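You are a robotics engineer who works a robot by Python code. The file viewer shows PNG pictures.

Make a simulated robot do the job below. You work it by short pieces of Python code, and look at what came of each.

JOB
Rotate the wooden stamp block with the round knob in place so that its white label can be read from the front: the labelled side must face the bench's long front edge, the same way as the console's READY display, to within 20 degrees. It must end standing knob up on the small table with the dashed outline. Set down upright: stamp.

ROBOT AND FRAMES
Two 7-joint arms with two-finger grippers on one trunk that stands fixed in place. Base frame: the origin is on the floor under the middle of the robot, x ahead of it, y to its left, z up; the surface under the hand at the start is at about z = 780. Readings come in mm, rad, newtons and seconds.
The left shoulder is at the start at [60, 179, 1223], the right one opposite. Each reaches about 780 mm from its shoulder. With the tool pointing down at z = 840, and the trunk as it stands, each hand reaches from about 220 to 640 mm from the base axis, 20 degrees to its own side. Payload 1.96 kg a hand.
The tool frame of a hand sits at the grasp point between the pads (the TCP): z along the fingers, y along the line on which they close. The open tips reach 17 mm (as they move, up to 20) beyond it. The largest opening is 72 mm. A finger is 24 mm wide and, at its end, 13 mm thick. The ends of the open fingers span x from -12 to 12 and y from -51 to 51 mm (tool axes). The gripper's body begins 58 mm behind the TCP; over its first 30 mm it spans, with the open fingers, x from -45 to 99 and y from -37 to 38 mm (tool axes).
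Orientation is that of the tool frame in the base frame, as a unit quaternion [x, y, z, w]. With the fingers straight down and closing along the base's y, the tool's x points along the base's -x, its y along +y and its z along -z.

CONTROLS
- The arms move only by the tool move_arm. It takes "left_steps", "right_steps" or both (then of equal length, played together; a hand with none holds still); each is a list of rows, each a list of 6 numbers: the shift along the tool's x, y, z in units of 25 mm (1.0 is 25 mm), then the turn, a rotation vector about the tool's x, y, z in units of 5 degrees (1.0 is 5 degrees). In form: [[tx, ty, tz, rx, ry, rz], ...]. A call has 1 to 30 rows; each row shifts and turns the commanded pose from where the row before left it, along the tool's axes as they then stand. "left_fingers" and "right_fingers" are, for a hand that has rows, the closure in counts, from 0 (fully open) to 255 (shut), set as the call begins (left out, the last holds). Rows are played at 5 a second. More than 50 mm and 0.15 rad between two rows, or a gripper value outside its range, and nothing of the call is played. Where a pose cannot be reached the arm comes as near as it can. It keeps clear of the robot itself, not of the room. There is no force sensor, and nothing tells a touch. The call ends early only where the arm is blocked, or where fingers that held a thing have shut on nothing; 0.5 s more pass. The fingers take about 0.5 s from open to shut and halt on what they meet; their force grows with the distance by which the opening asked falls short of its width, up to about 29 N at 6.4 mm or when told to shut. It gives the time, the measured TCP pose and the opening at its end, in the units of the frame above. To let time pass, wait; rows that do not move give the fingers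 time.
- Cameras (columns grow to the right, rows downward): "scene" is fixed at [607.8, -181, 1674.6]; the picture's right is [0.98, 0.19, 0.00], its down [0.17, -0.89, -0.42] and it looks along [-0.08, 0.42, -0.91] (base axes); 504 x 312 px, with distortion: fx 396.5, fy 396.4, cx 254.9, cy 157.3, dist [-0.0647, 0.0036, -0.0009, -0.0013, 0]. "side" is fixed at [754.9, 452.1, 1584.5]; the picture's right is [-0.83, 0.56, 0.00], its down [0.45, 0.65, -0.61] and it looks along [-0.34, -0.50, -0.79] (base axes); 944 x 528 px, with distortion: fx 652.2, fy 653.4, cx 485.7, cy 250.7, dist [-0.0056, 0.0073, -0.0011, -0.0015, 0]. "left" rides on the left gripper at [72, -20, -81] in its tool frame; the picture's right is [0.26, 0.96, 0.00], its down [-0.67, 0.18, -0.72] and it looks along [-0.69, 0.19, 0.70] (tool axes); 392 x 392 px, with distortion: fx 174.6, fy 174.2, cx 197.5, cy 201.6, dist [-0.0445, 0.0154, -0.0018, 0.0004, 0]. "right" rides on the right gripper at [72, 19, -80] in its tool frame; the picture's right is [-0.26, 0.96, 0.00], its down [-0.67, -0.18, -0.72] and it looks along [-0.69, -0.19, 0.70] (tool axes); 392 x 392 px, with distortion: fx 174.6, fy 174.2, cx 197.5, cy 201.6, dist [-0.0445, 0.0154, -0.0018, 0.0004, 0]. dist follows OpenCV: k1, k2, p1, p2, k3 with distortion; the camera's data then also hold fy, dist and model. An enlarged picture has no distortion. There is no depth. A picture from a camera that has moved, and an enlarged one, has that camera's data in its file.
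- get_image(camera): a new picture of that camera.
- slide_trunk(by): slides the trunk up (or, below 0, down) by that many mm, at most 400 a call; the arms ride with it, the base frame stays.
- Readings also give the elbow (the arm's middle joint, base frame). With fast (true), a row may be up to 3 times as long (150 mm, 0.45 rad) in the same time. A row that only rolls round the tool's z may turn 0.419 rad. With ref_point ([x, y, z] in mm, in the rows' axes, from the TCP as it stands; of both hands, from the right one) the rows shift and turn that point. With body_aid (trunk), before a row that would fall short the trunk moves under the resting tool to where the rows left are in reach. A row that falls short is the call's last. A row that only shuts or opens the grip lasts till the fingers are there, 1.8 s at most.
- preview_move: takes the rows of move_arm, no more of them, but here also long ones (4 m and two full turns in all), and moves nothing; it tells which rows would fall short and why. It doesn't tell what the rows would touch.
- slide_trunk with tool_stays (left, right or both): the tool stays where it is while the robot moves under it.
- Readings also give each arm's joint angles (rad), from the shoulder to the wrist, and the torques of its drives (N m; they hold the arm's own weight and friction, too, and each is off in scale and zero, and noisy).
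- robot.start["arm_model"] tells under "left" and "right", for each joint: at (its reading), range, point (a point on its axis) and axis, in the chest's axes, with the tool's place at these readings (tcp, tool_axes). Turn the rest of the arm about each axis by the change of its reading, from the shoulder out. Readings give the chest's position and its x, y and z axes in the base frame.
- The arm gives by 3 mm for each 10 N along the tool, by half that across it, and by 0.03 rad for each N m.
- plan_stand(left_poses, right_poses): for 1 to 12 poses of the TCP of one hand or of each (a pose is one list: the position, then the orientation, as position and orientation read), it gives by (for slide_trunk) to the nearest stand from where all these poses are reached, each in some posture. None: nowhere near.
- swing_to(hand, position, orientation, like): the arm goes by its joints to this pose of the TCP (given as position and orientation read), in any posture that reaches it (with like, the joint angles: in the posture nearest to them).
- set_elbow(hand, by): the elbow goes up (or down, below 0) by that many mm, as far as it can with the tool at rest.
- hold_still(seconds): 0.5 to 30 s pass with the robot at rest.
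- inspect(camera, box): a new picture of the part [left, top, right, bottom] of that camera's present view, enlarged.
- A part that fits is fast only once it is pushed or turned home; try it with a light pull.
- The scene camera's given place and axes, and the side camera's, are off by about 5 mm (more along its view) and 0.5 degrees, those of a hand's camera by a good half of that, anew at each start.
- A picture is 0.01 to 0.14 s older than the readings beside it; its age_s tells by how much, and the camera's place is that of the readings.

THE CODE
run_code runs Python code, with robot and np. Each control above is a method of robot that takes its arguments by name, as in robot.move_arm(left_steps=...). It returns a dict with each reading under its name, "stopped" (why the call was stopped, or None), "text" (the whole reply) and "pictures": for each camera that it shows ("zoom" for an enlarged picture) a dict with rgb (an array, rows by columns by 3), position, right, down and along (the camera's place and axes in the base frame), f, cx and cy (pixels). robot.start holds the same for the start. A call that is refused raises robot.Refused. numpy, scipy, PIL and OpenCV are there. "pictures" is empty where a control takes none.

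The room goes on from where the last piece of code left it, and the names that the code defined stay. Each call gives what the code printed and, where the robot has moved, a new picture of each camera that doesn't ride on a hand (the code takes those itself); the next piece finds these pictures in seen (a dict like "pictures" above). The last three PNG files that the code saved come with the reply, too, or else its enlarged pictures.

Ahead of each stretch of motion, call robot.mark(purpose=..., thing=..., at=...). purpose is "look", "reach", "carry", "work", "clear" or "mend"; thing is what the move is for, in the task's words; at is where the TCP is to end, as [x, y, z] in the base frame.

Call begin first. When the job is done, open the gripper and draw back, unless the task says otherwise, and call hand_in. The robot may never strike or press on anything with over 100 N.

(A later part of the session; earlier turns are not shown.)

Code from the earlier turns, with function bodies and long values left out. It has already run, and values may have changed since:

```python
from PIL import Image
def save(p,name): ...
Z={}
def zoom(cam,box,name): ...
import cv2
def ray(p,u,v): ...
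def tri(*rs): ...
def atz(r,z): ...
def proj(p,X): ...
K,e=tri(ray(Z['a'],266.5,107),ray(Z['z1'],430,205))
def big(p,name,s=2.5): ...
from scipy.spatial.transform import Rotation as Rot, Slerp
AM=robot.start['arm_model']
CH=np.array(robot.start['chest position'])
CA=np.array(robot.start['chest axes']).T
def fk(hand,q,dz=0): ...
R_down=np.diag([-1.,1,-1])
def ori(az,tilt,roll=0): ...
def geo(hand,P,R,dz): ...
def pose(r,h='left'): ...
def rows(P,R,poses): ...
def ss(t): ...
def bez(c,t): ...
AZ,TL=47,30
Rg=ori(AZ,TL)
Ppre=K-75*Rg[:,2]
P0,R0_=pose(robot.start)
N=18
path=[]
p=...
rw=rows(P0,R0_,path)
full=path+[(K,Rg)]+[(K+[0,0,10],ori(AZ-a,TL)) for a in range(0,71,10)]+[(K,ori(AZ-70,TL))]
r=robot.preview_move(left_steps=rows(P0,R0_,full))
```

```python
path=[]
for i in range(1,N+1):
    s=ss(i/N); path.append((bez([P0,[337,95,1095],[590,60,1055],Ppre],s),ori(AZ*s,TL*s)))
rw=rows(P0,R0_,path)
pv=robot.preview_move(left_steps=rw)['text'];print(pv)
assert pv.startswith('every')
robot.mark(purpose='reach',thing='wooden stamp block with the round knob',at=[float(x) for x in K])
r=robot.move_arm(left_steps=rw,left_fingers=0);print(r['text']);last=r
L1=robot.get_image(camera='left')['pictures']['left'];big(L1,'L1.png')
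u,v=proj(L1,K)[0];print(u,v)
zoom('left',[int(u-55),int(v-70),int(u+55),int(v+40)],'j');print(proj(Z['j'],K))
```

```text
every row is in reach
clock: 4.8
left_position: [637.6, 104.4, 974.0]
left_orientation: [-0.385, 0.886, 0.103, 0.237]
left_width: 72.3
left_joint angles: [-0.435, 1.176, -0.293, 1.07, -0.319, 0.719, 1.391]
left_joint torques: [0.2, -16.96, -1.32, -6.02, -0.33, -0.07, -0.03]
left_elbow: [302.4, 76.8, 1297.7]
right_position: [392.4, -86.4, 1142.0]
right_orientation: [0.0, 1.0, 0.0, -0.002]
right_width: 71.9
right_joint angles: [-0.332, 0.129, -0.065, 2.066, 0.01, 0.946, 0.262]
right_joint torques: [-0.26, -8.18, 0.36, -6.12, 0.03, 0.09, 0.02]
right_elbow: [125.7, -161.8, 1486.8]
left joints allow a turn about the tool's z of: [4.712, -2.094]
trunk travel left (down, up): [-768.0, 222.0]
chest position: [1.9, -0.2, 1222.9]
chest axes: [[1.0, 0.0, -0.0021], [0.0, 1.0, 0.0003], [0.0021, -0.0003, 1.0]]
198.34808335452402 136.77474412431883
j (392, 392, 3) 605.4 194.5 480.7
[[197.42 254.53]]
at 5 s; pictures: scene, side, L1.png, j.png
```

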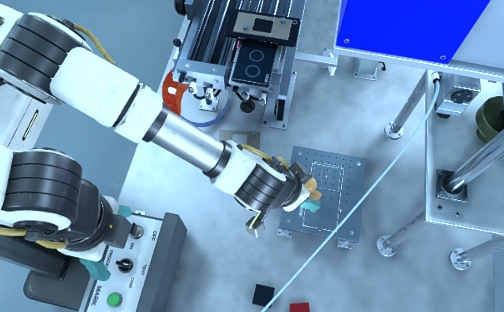

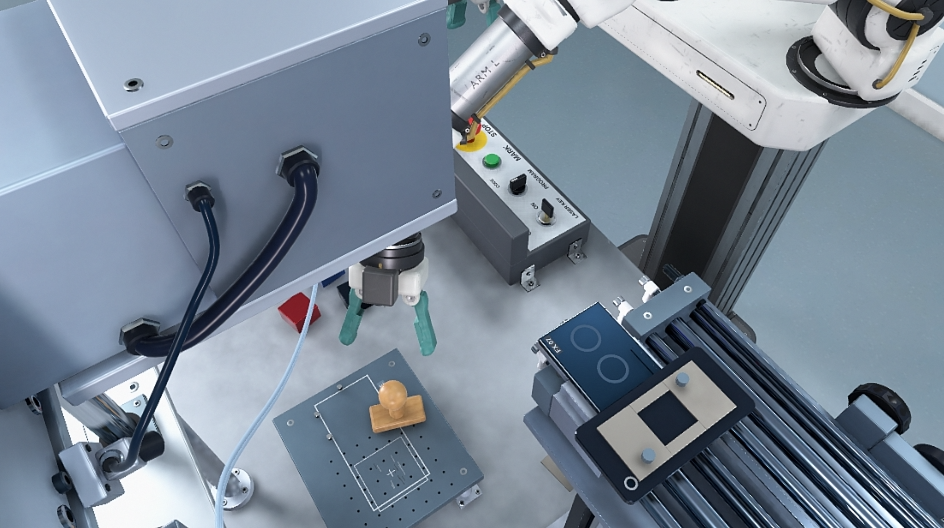

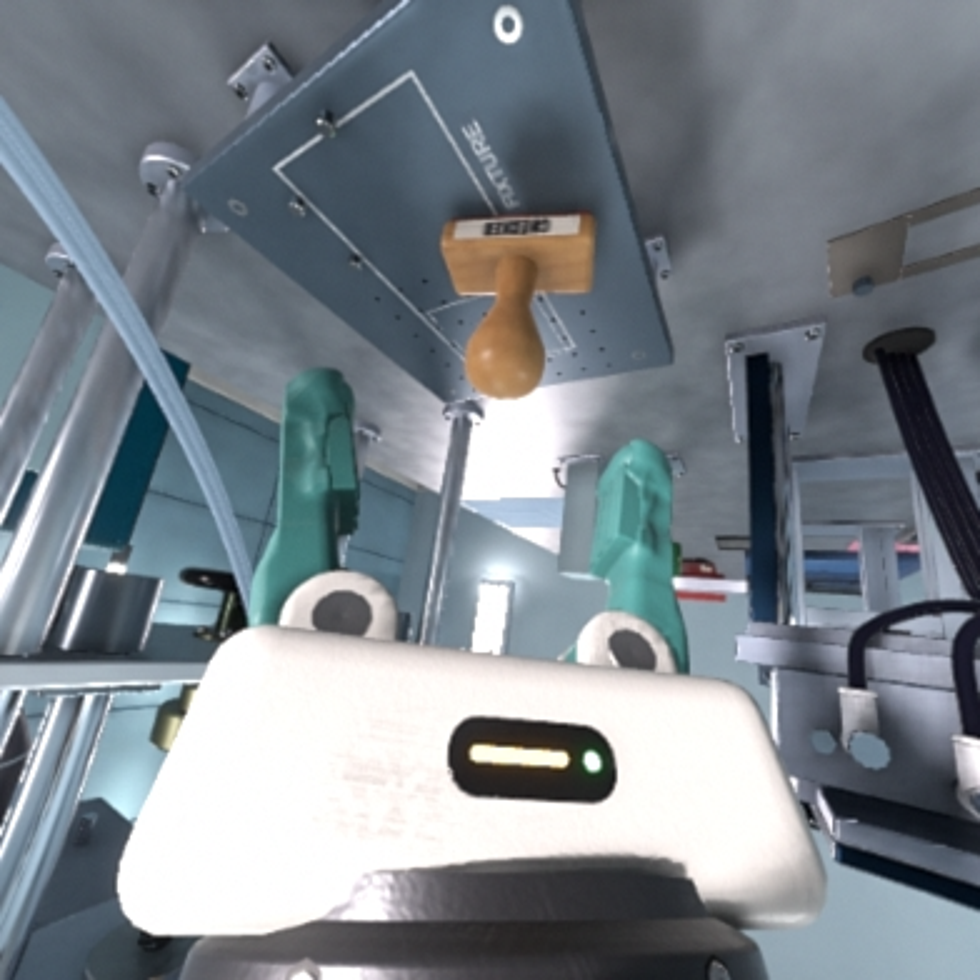

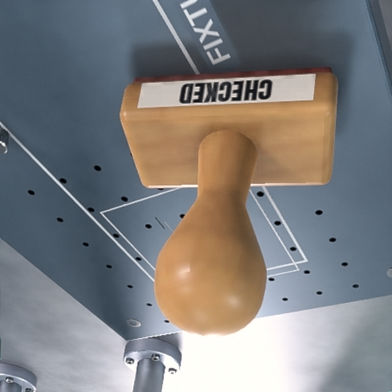

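```python
P,R=pose(last)
# cone fit to the knob outline in the left camera
pts=[(155,275),(158,297),(170,318),(190,332),(212,335),(238,330),(256,313),(265,290),(266,270)]
D=np.array([ray(Z['j'],*p)[1] for p in pts]);n=np.linalg.lstsq(D,np.ones(len(D)),rcond=None)[0];ang=np.arccos(1/np.linalg.norm(n));n/=np.linalg.norm(n)
o=Z['j']['position'];print('by size',o+n*16.05/np.sin(ang),proj(Z['j'],o+n*100))
rl=(o,n);rr=ray(Z['g'],243,257);rs=ray(Z['a'],266.5,107);rd=ray(Z['z1'],430,205)
for nm,x in [('r',rr),('sc',rs),('sd',rd)]:
    X,e=tri(rl,x);print(nm,X,e,R.T@(X-P))
print(tri(rr,rd),tri(rr,rs))
p=zoom('side',[325,270,465,440],'k');print(proj(p,[P+R@[0,43,15],P+R@[0,-43,15],P+R@[0,36,0],P+R@[0,-36,0]]))
im=p['rgb'].copy()
for sy in(1,-1):
  for x in (-12,12):
    for y in (36,49):
      u,v=proj(p,P+R@[x,sy*y,17])[0];cv2.circle(im,(int(u),int(v)),2,(255,0,0),-1)
Image.fromarray(im).save('k.png')
p=zoom('scene',[270,160,340,225],'l')
im=p['rgb'].copy()
for sy in(1,-1):
  for x in (-12,12):
    for y in (36,49):
      u,v=proj(p,P+R@[x,sy*y,17])[0];cv2.circle(im,(int(u),int(v)),2,(255,0,0),-1)
Image.fromarray(im).save('l.png')
a,b=atz(ray(Z['j'],314,100),860),atz(ray(Z['j'],137,108),860);print(a,b,np.degrees(np.arctan2(*(b-a)[1::-1])))
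```

```text
by size [665.89 145.28 904.18] [[210.8  279.15]]
r [660.63 138.05 908.6 ] [1.3254836157988772, 1.3254836157989234] [-2.28  6.12 76.79]
sc [660.34 131.19 913.06] [3.1118024499390304, 3.1118024499391943] [ 0.01  1.66 70.32]
sd [661.41 135.49 911.47] [1.5878271448724128, 1.587827144872387] [-2.55  3.8  73.64]
(array([660.83, 135.5 , 908.85]), [2.5357224821756423, 2.5357224821756565]) (array([662.54, 135.88, 904.58]), [3.3303456252628503, 3.330345625262883])
k (523, 944, 3) 2007.4 750.8 -59.4
[[584.23 256.64]
 [345.35 224.11]
 [566.28 216.82]
 [364.62 189.71]]
l (313, 504, 3) 1893.2 11.5 -12.9
[635.79 137.22 860.  ] [683.02 120.18 860.  ] -19.84589938277861
at 5 s; pictures: k.png, l.png
```

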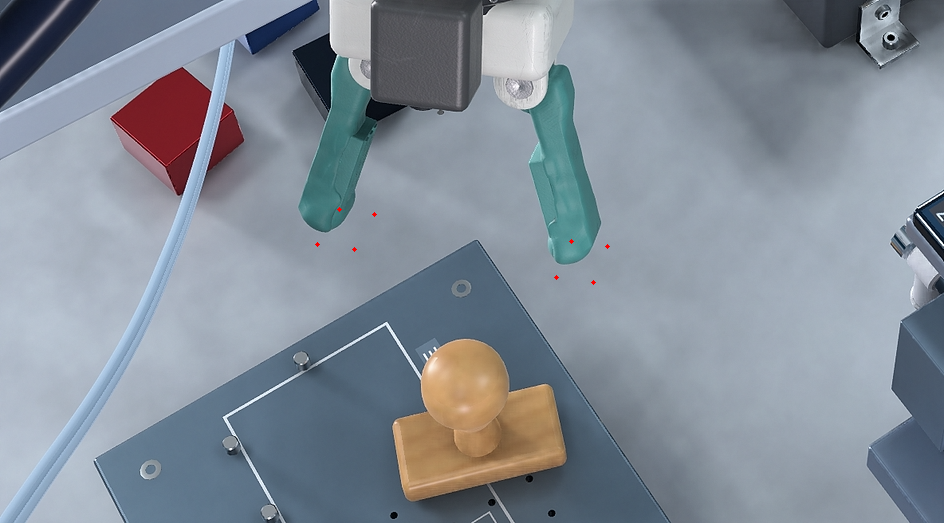

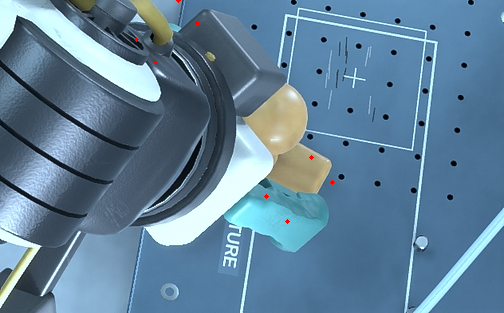

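```python
rs2=ray(Z['a'],266.5+2*2930/1893,107-28*2930/1893);rd2=ray(Z['z1'],430+14*3788/2007,205+13*3788/2007)
for nm,xs in [('fixed',(rs2,rd2)),('l+s',(rl,rs2)),('l+d',(rl,rd2)),('all',(rl,rr,rs2,rd2))]:
    X,e=tri(*xs);print(nm,X,np.round(e,1),R.T@(X-P))
p=zoom('left',[95,110,295,290],'m')
im=cv2.resize(p['rgb'],None,fx=2.5,fy=2.5,interpolation=cv2.INTER_CUBIC)
for sy in(1,-1):
  for z in (17,0,-17):
    q=(proj(p,[P+R@[x,sy*y,z] for x,y in [(-12,36),(12,36),(12,49),(-12,49)]])*2.5+.75).astype(np.int32)
    cv2.polylines(im,[q],True,(255,0,0),1)
Image.fromarray(im).save('m.png')
```

```text
fixed [661.52 142.29 912.47] [0.3 0.3] [-7.42  8.37 75.29]
l+s [663.24 143.71 906.47] [1.4 1.4] [-6.34  8.08 81.59]
l+d [661.45 140.07 908.54] [0.9 0.9] [-4.01  6.9  77.86]
all [661.65 140.71 907.95] [1.1 2.7 3.2 1.1] [-4.25  7.19 78.67]
m (392, 392, 3) 334.3 201.0 198.3
at 5 s; pictures: m.png
```

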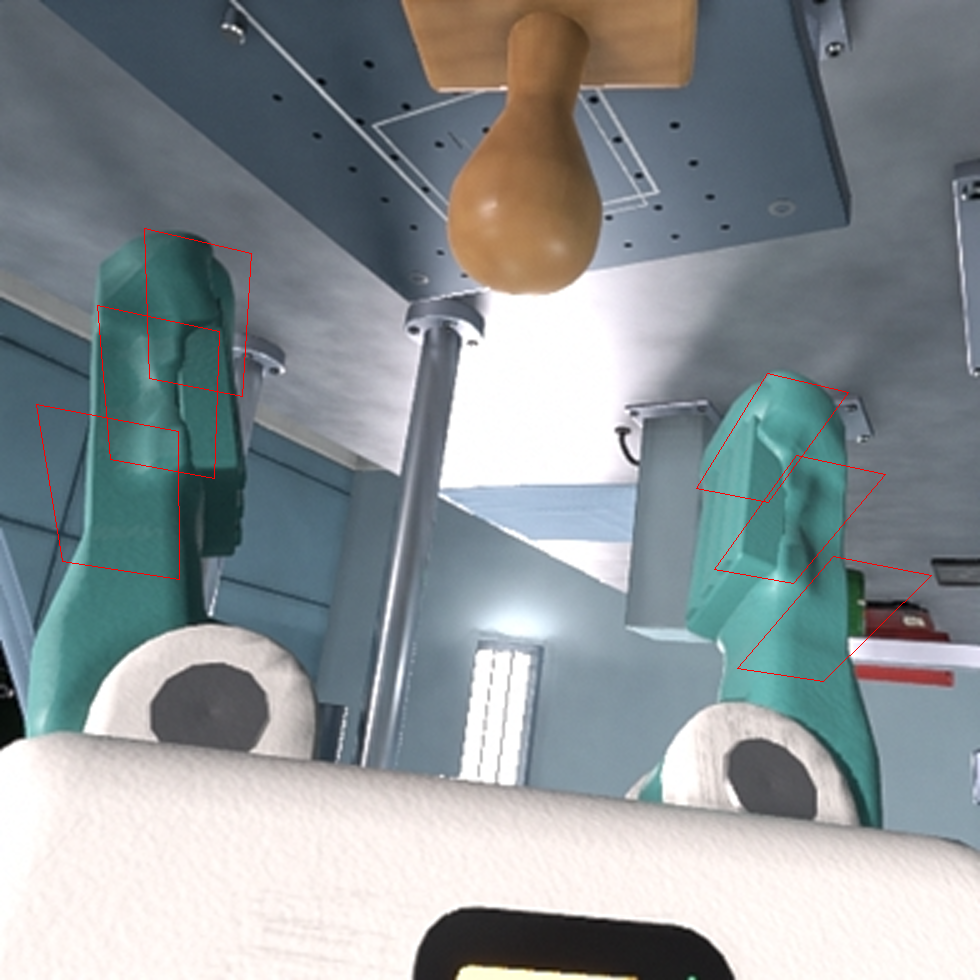

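```python
K2=np.array([663.3,142.7,905.8])
P,R=pose(last)
sl=Slerp([0,1],Rot.from_matrix([R,Rg]))
path=[(bez([P,K2-35*Rg[:,2],K2],ss(i/7)),sl(ss(i/7)).as_matrix()) for i in range(1,8)]
full=path+[(K2+[0,0,10],ori(AZ-a,TL)) for a in range(0,71,10)]+[(K2,ori(AZ-70,TL))]
pv=robot.preview_move(left_steps=rows(P,R,full))['text'];print(pv);assert pv.startswith('every')
robot.mark(purpose='reach',thing='wooden stamp block with the round knob',at=[float(x) for x in K2])
r=robot.move_arm(left_steps=rows(P,R,path));print(r['text']);last=r
P,R=pose(last)
p=zoom('left',[95,70,295,270],'n');print(proj(p,[P,K2]));big(p,'n.png',2)
p=zoom('side',[325,320,465,450],'o')
```

```text
every row is in reach
clock: 6.5
left_position: [661.8, 143.0, 904.3]
left_orientation: [-0.386, 0.885, 0.104, 0.236]
left_width: 72.3
left_joint angles: [-0.305, 1.456, -0.274, 0.756, -0.3, 0.721, 1.333]
left_joint torques: [0.07, -18.05, -1.31, -5.9, -0.38, -0.17, 0.02]
left_elbow: [324.1, 105.2, 1221.5]
right_position: [392.5, -86.1, 1142.0]
right_orientation: [0.0, 1.0, 0.0, -0.002]
right_width: 71.9
right_joint angles: [-0.332, 0.127, -0.065, 2.068, 0.01, 0.946, 0.262]
right_joint torques: [-0.09, -7.92, 0.32, -5.92, 0.03, 0.11, -0.03]
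right_elbow: [125.7, -161.8, 1486.8]
left joints allow a turn about the tool's z of: [4.538, -1.92]
trunk travel left (down, up): [-768.0, 222.0]
chest position: [2.2, 0.1, 1222.9]
chest axes: [[1.0, 0.0, -0.0024], [0.0, 1.0, 0.0], [0.0024, 0.0, 1.0]]
n (392, 392, 3) 333.4 201.0 257.8
[[205.2  241.33]
 [200.22 245.56]]
o (523, 944, 3) 2623.2 836.3 -278.3
at 6 s; pictures: scene, side, n.png, o.png
```

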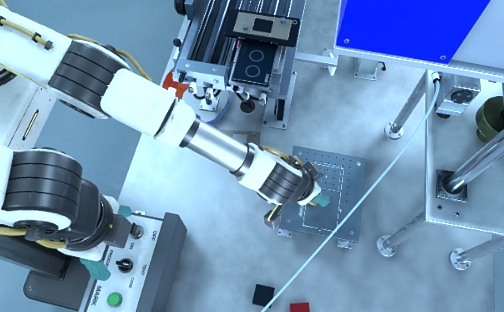

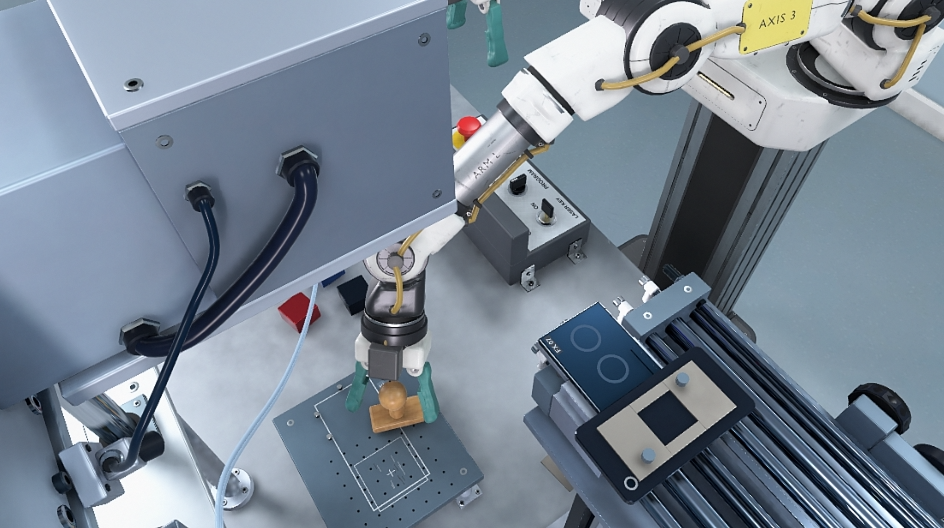

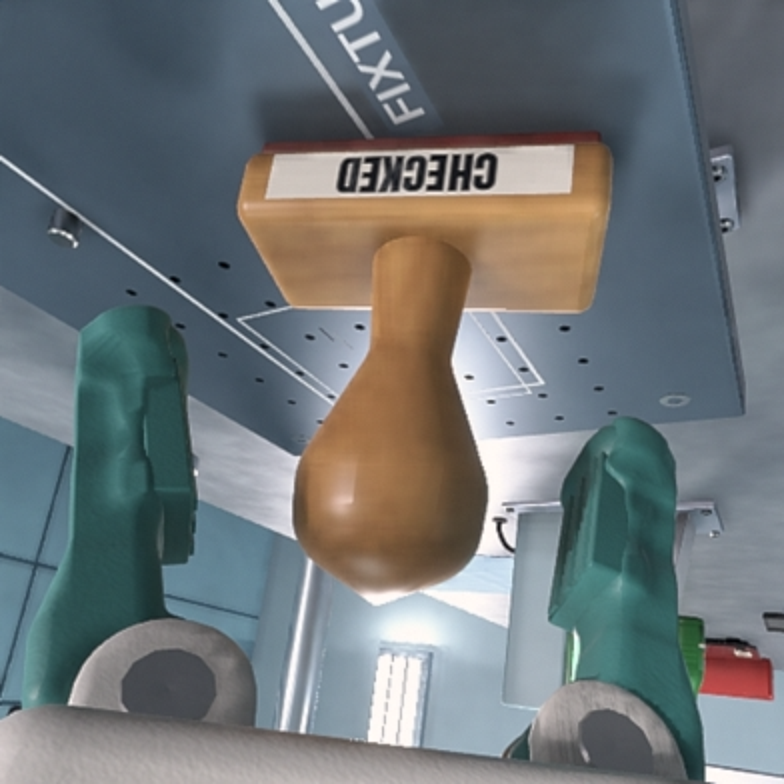

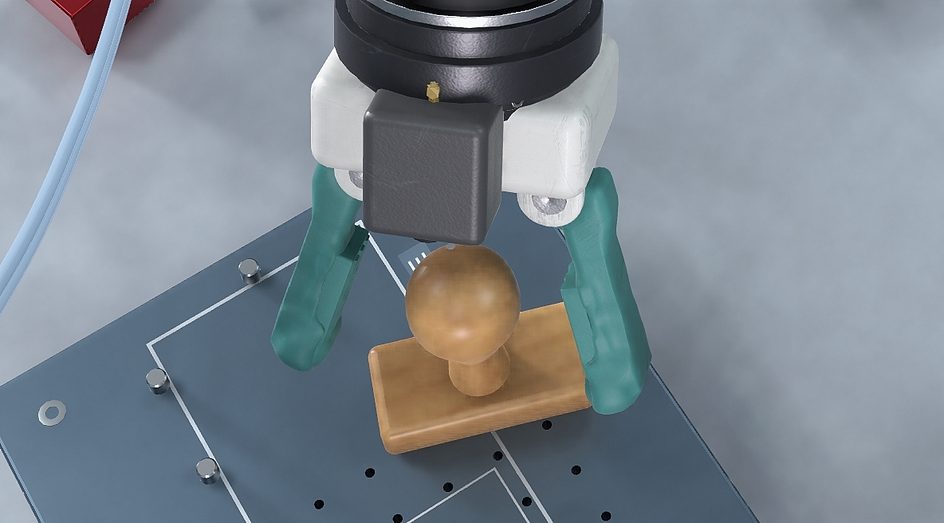

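```python
r=robot.move_arm(left_steps=[[0]*6],left_fingers=255);print(r['text']);last=r
P,R=pose(last)
p=zoom('left',[95,70,295,270],'p');big(p,'p.png',2)
p=zoom('side',[325,320,465,450],'q')
```

```text
clock: 7.4
left_position: [663.1, 142.4, 905.0]
left_orientation: [-0.386, 0.886, 0.104, 0.235]
left_width: 24.3
left_joint angles: [-0.3, 1.463, -0.272, 0.74, -0.3, 0.731, 1.326]
left_joint torques: [-0.2, -16.98, -1.02, -5.87, -0.29, -0.27, 0.03]
left_elbow: [322.9, 105.2, 1222.6]
right_position: [392.4, -86.2, 1142.0]
right_orientation: [0.0, 1.0, 0.0, -0.002]
right_width: 71.9
right_joint angles: [-0.332, 0.127, -0.065, 2.068, 0.01, 0.946, 0.262]
right_joint torques: [0.05, -7.9, 0.11, -6.21, 0.02, 0.05, 0.04]
right_elbow: [125.7, -161.8, 1486.8]
left joints allow a turn about the tool's z of: [4.538, -1.92]
trunk travel left (down, up): [-768.0, 222.0]
chest position: [2.0, -0.0, 1222.9]
chest axes: [[1.0, 0.0, -0.0022], [0.0, 1.0, 0.0001], [0.0022, -0.0001, 1.0]]
p (392, 392, 3) 333.4 201.0 257.8
q (523, 944, 3) 2623.2 836.3 -278.3
at 7 s; pictures: scene, side, p.png, q.png
```

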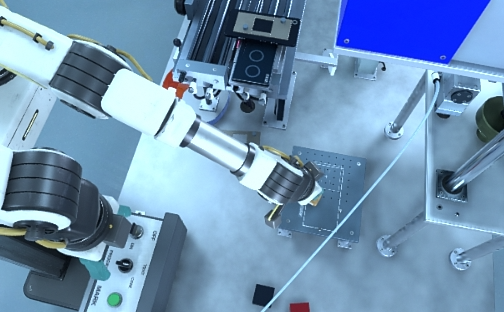

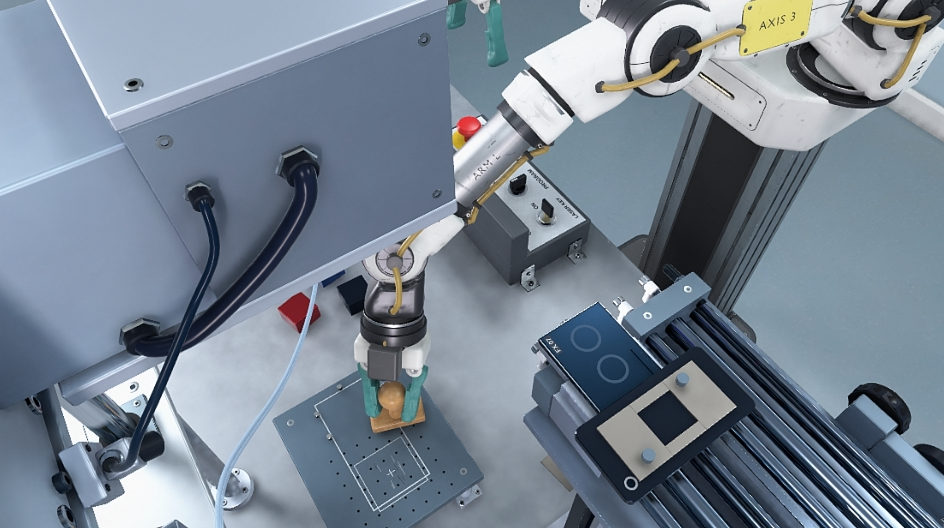

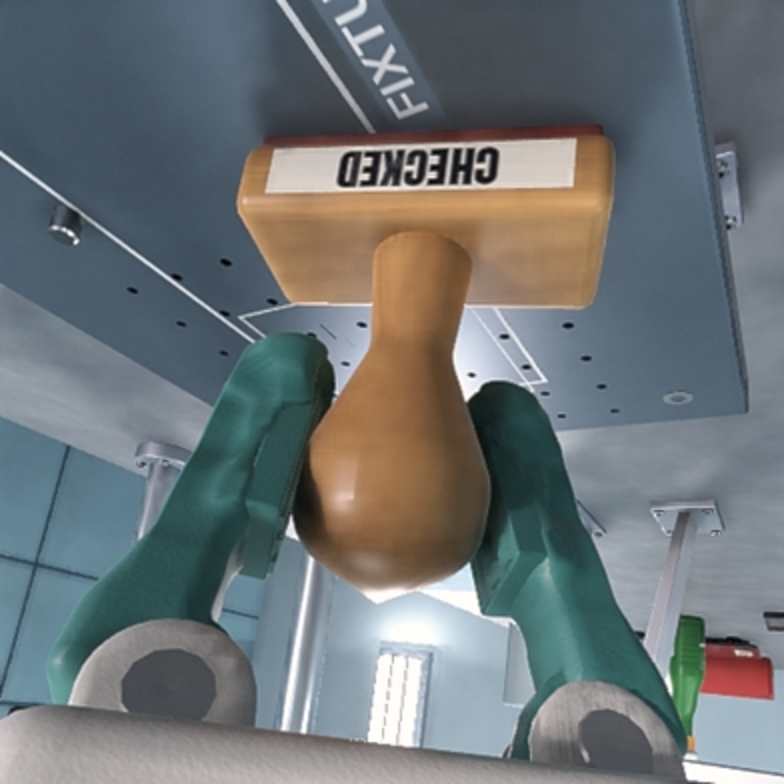

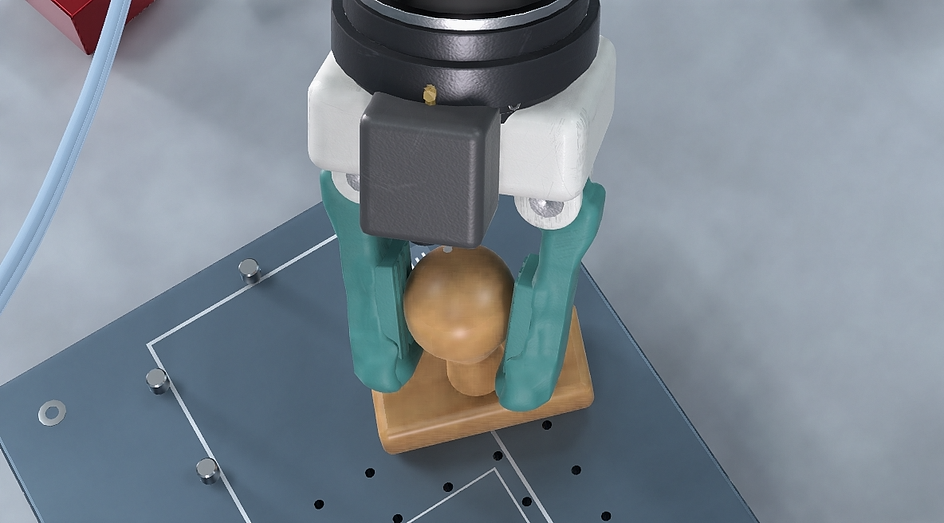

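```python
Pg,Rgm=P.copy(),R.copy()
N=19;path=[]
for i in range(1,N+1):
    h=10*ss(i/4)*ss((N-i)/5)
    a=-70*ss((i-1.5)/14.5)
    path.append((Pg+[0,0,h],Rot.from_euler('z',a,degrees=True).as_matrix()@Rgm))
rw=rows(P,R,path)
pv=robot.preview_move(left_steps=rw)['text'];print(pv);assert pv.startswith('every')
robot.mark(purpose='work',thing='wooden stamp block with the round knob',at=[float(x) for x in Pg])
r=robot.move_arm(left_steps=rw);print(r['text']);last=r
P,R=pose(last)
p=zoom('left',[95,70,295,270],'r');big(p,'r.png',2)
p=zoom('side',[325,320,465,450],'s')
p=zoom('scene',[270,155,350,225],'t')
```

```text
every row is in reach
clock: 11.5
left_position: [662.8, 142.6, 905.4]
left_orientation: [0.193, 0.946, -0.05, 0.254]
left_width: 22.3
left_joint angles: [0.293, 1.356, 0.531, 1.084, -0.614, 0.346, -0.148]
left_joint torques: [-0.09, -17.44, 4.32, -5.15, 0.01, -0.67, -0.01]
left_elbow: [323.6, 239.1, 1250.7]
right_position: [392.5, -85.7, 1142.0]
right_orientation: [0.0, 1.0, 0.0, -0.002]
right_width: 71.9
right_joint angles: [-0.332, 0.127, -0.065, 2.068, 0.01, 0.946, 0.262]
right_joint torques: [-0.05, -8.27, 0.28, -5.92, 0.0, 0.11, 0.0]
right_elbow: [125.7, -161.8, 1486.8]
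left joints allow a turn about the tool's z of: [3.142, -4.189]
trunk travel left (down, up): [-768.0, 222.0]
chest position: [3.1, 0.1, 1223.7]
chest axes: [[1.0, 0.0, -0.0023], [0.0, 1.0, -0.0004], [0.0023, 0.0004, 1.0]]
r (392, 392, 3) 333.4 201.0 257.8
s (523, 944, 3) 2623.2 836.3 -278.3
t (313, 504, 3) 1757.9 6.1 9.9
at 12 s; pictures: scene, side, r.png, s.png, t.png
```

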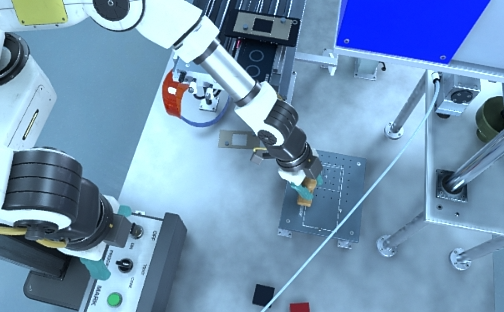

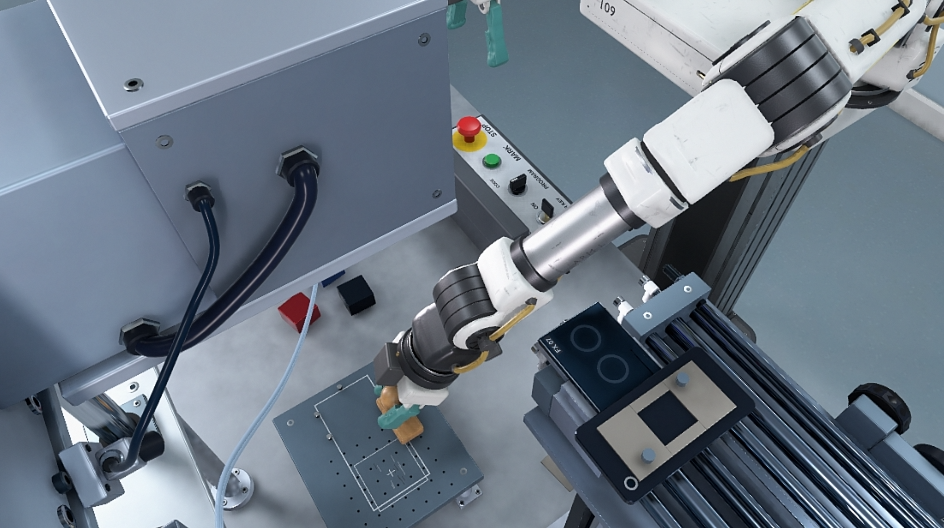

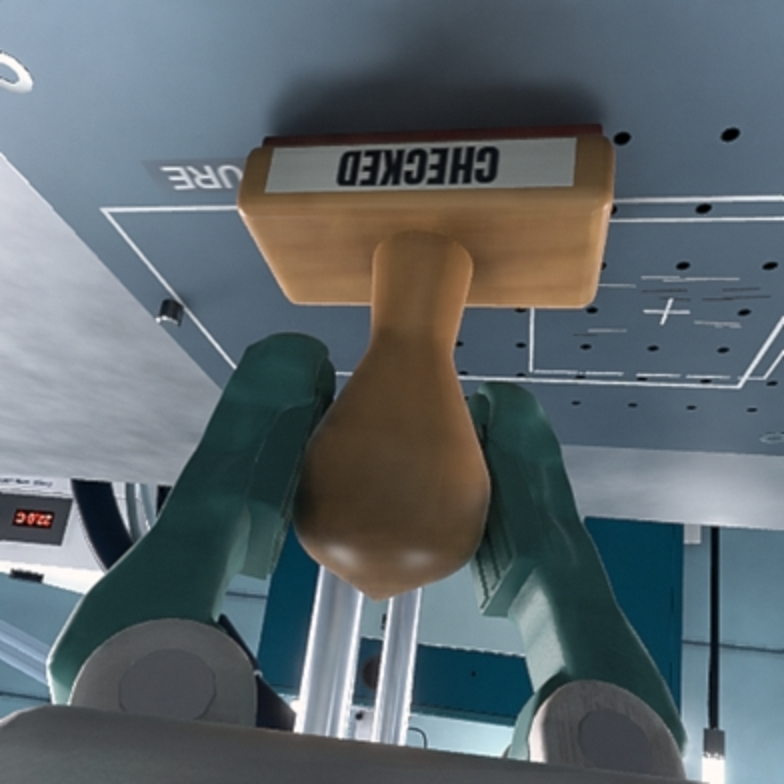

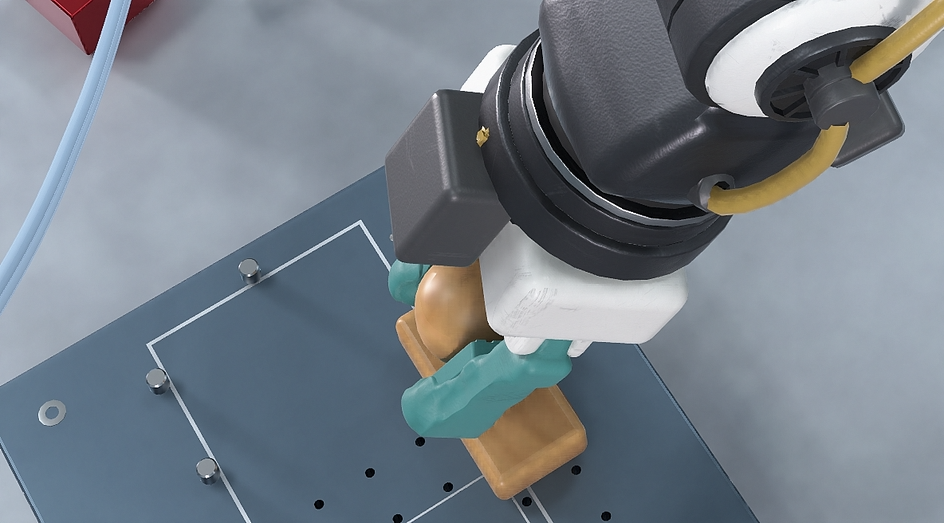

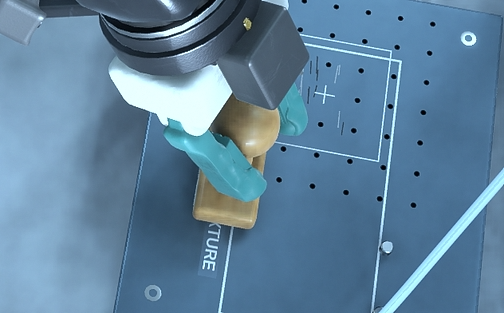

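```python
Pe=np.array([570.,110,1030])
N=11
path=[(bez([P,P+[-20,8,70],P+[-45,-5,115],Pe],ss(i/N)),R) for i in range(1,N+1)]
rw=rows(P,R,path)
pv=robot.preview_move(left_steps=rw)['text'];print(pv);assert pv.startswith('every')
robot.mark(purpose='clear',thing='wooden stamp block with the round knob',at=[float(x) for x in Pe])
r=robot.move_arm(left_steps=[[0]*6],left_fingers=0);print(r['left_width'],r['stopped']);assert r['left_width']>60
r=robot.move_arm(left_steps=rw);print(r['text']);last=r
L2=robot.get_image(camera='left')['pictures']['left'];u,v=proj(L2,K2-[0,0,25])[0]
zoom('left',[int(u-55),int(v-55),int(u+55),int(v+55)],'u')
zoom('side',[350,360,450,450],'v')
zoom('scene',[270,155,350,225],'w')
```

```text
every row is in reach
71.9 None
clock: 15.3
left_position: [569.5, 109.3, 1028.8]
left_orientation: [0.192, 0.947, -0.048, 0.254]
left_width: 71.9
left_joint angles: [0.33, 0.744, 0.504, 1.777, -0.595, 0.227, 0.12]
left_joint torques: [0.89, -13.19, 3.57, -5.4, 0.06, -0.55, 0.0]
left_elbow: [260.1, 231.7, 1401.7]
right_position: [392.5, -85.9, 1142.0]
right_orientation: [0.0, 1.0, 0.0, -0.002]
right_width: 71.9
right_joint angles: [-0.332, 0.129, -0.065, 2.065, 0.01, 0.948, 0.262]
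right_joint torques: [-0.07, -8.22, -0.03, -5.68, 0.01, 0.09, -0.03]
right_elbow: [125.3, -158.5, 1488.1]
left joints allow a turn about the tool's z of: [3.665, -4.363]
trunk travel left (down, up): [-768.0, 222.0]
chest position: [1.4, 0.7, 1222.1]
chest axes: [[1.0, 0.0, -0.0019], [0.0, 1.0, -0.0002], [0.0019, 0.0002, 1.0]]
u (392, 392, 3) 601.3 20.9 514.8
v (523, 944, 3) 3787.6 969.3 -634.0
w (313, 504, 3) 1757.9 6.1 9.9
at 15 s; pictures: scene, side, u.png, v.png, w.png
```

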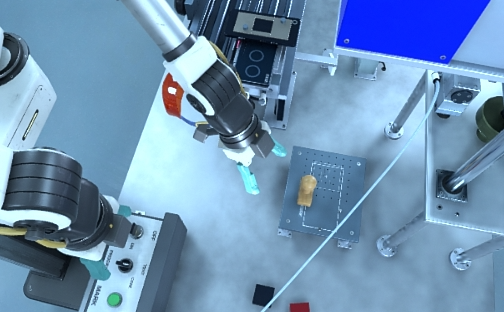

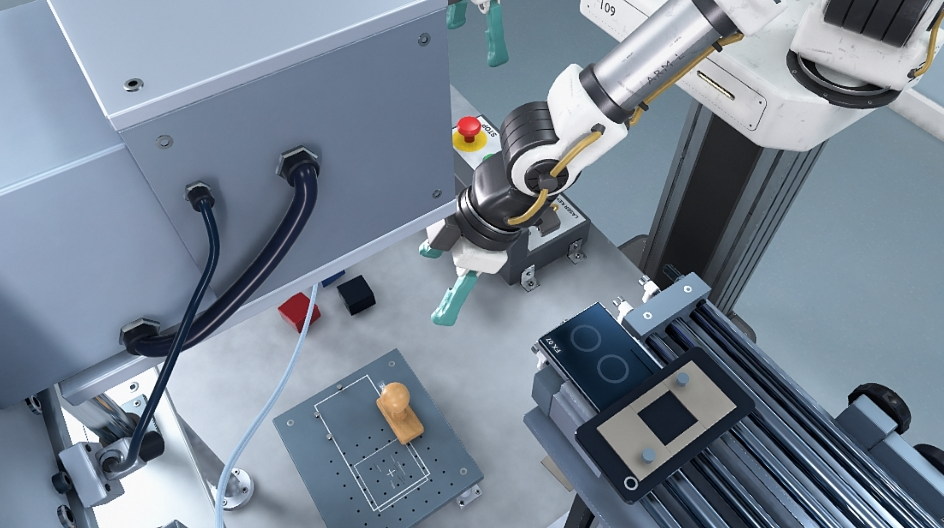

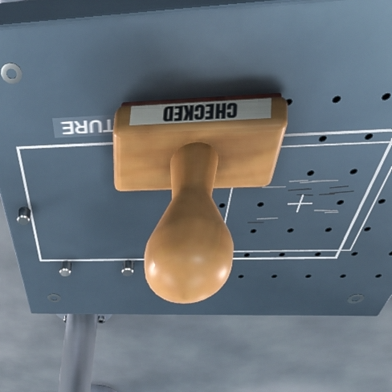

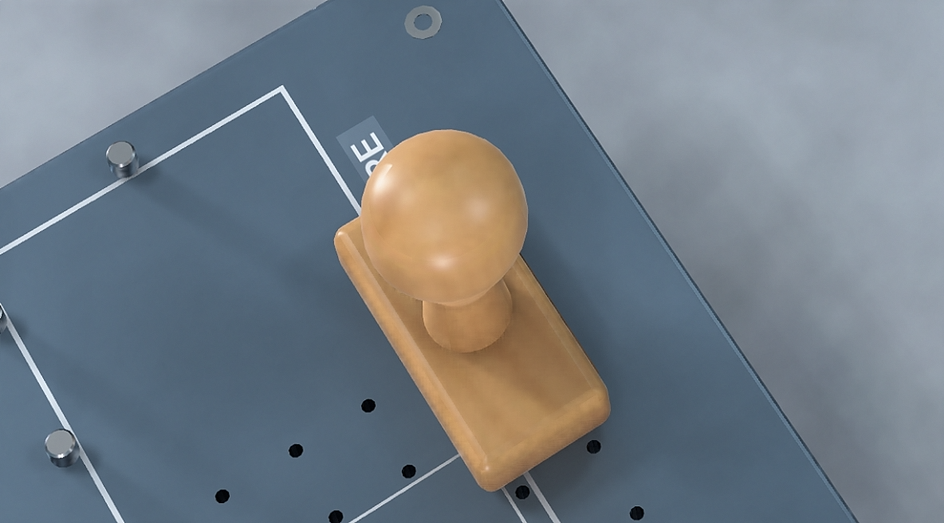

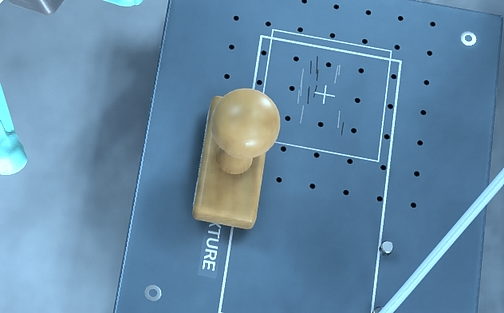

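```python
def hd(p,a,b,z):
    a,b=atz(ray(p,*a),z),atz(ray(p,*b),z);return np.degrees(np.arctan2(*(b-a)[1::-1]))
print('label edge',hd(Z['u'],(130,125),(271,118),860),'block edge',hd(Z['w'],(193,213),(212,100),858))
print('bench edge',hd(Z['b'],(252,50),(640,432),780),'console',hd(Z['i'],(0,333),(322,241),880))
X,e=tri(ray(Z['w'],246,122),ray(Z['v'],444,217));print(X,X-K)
```

```text
label edge 89.7668528965955 block edge 89.11476394675225
bench edge 89.87908675437778 console 89.59935017423214
[661.63 135.84 906.42] [-0.93  3.9   0.43]
at 15 s; pictures: none, as the robot has not moved
```

Request:
hand_in()

```text
Handed in.
```

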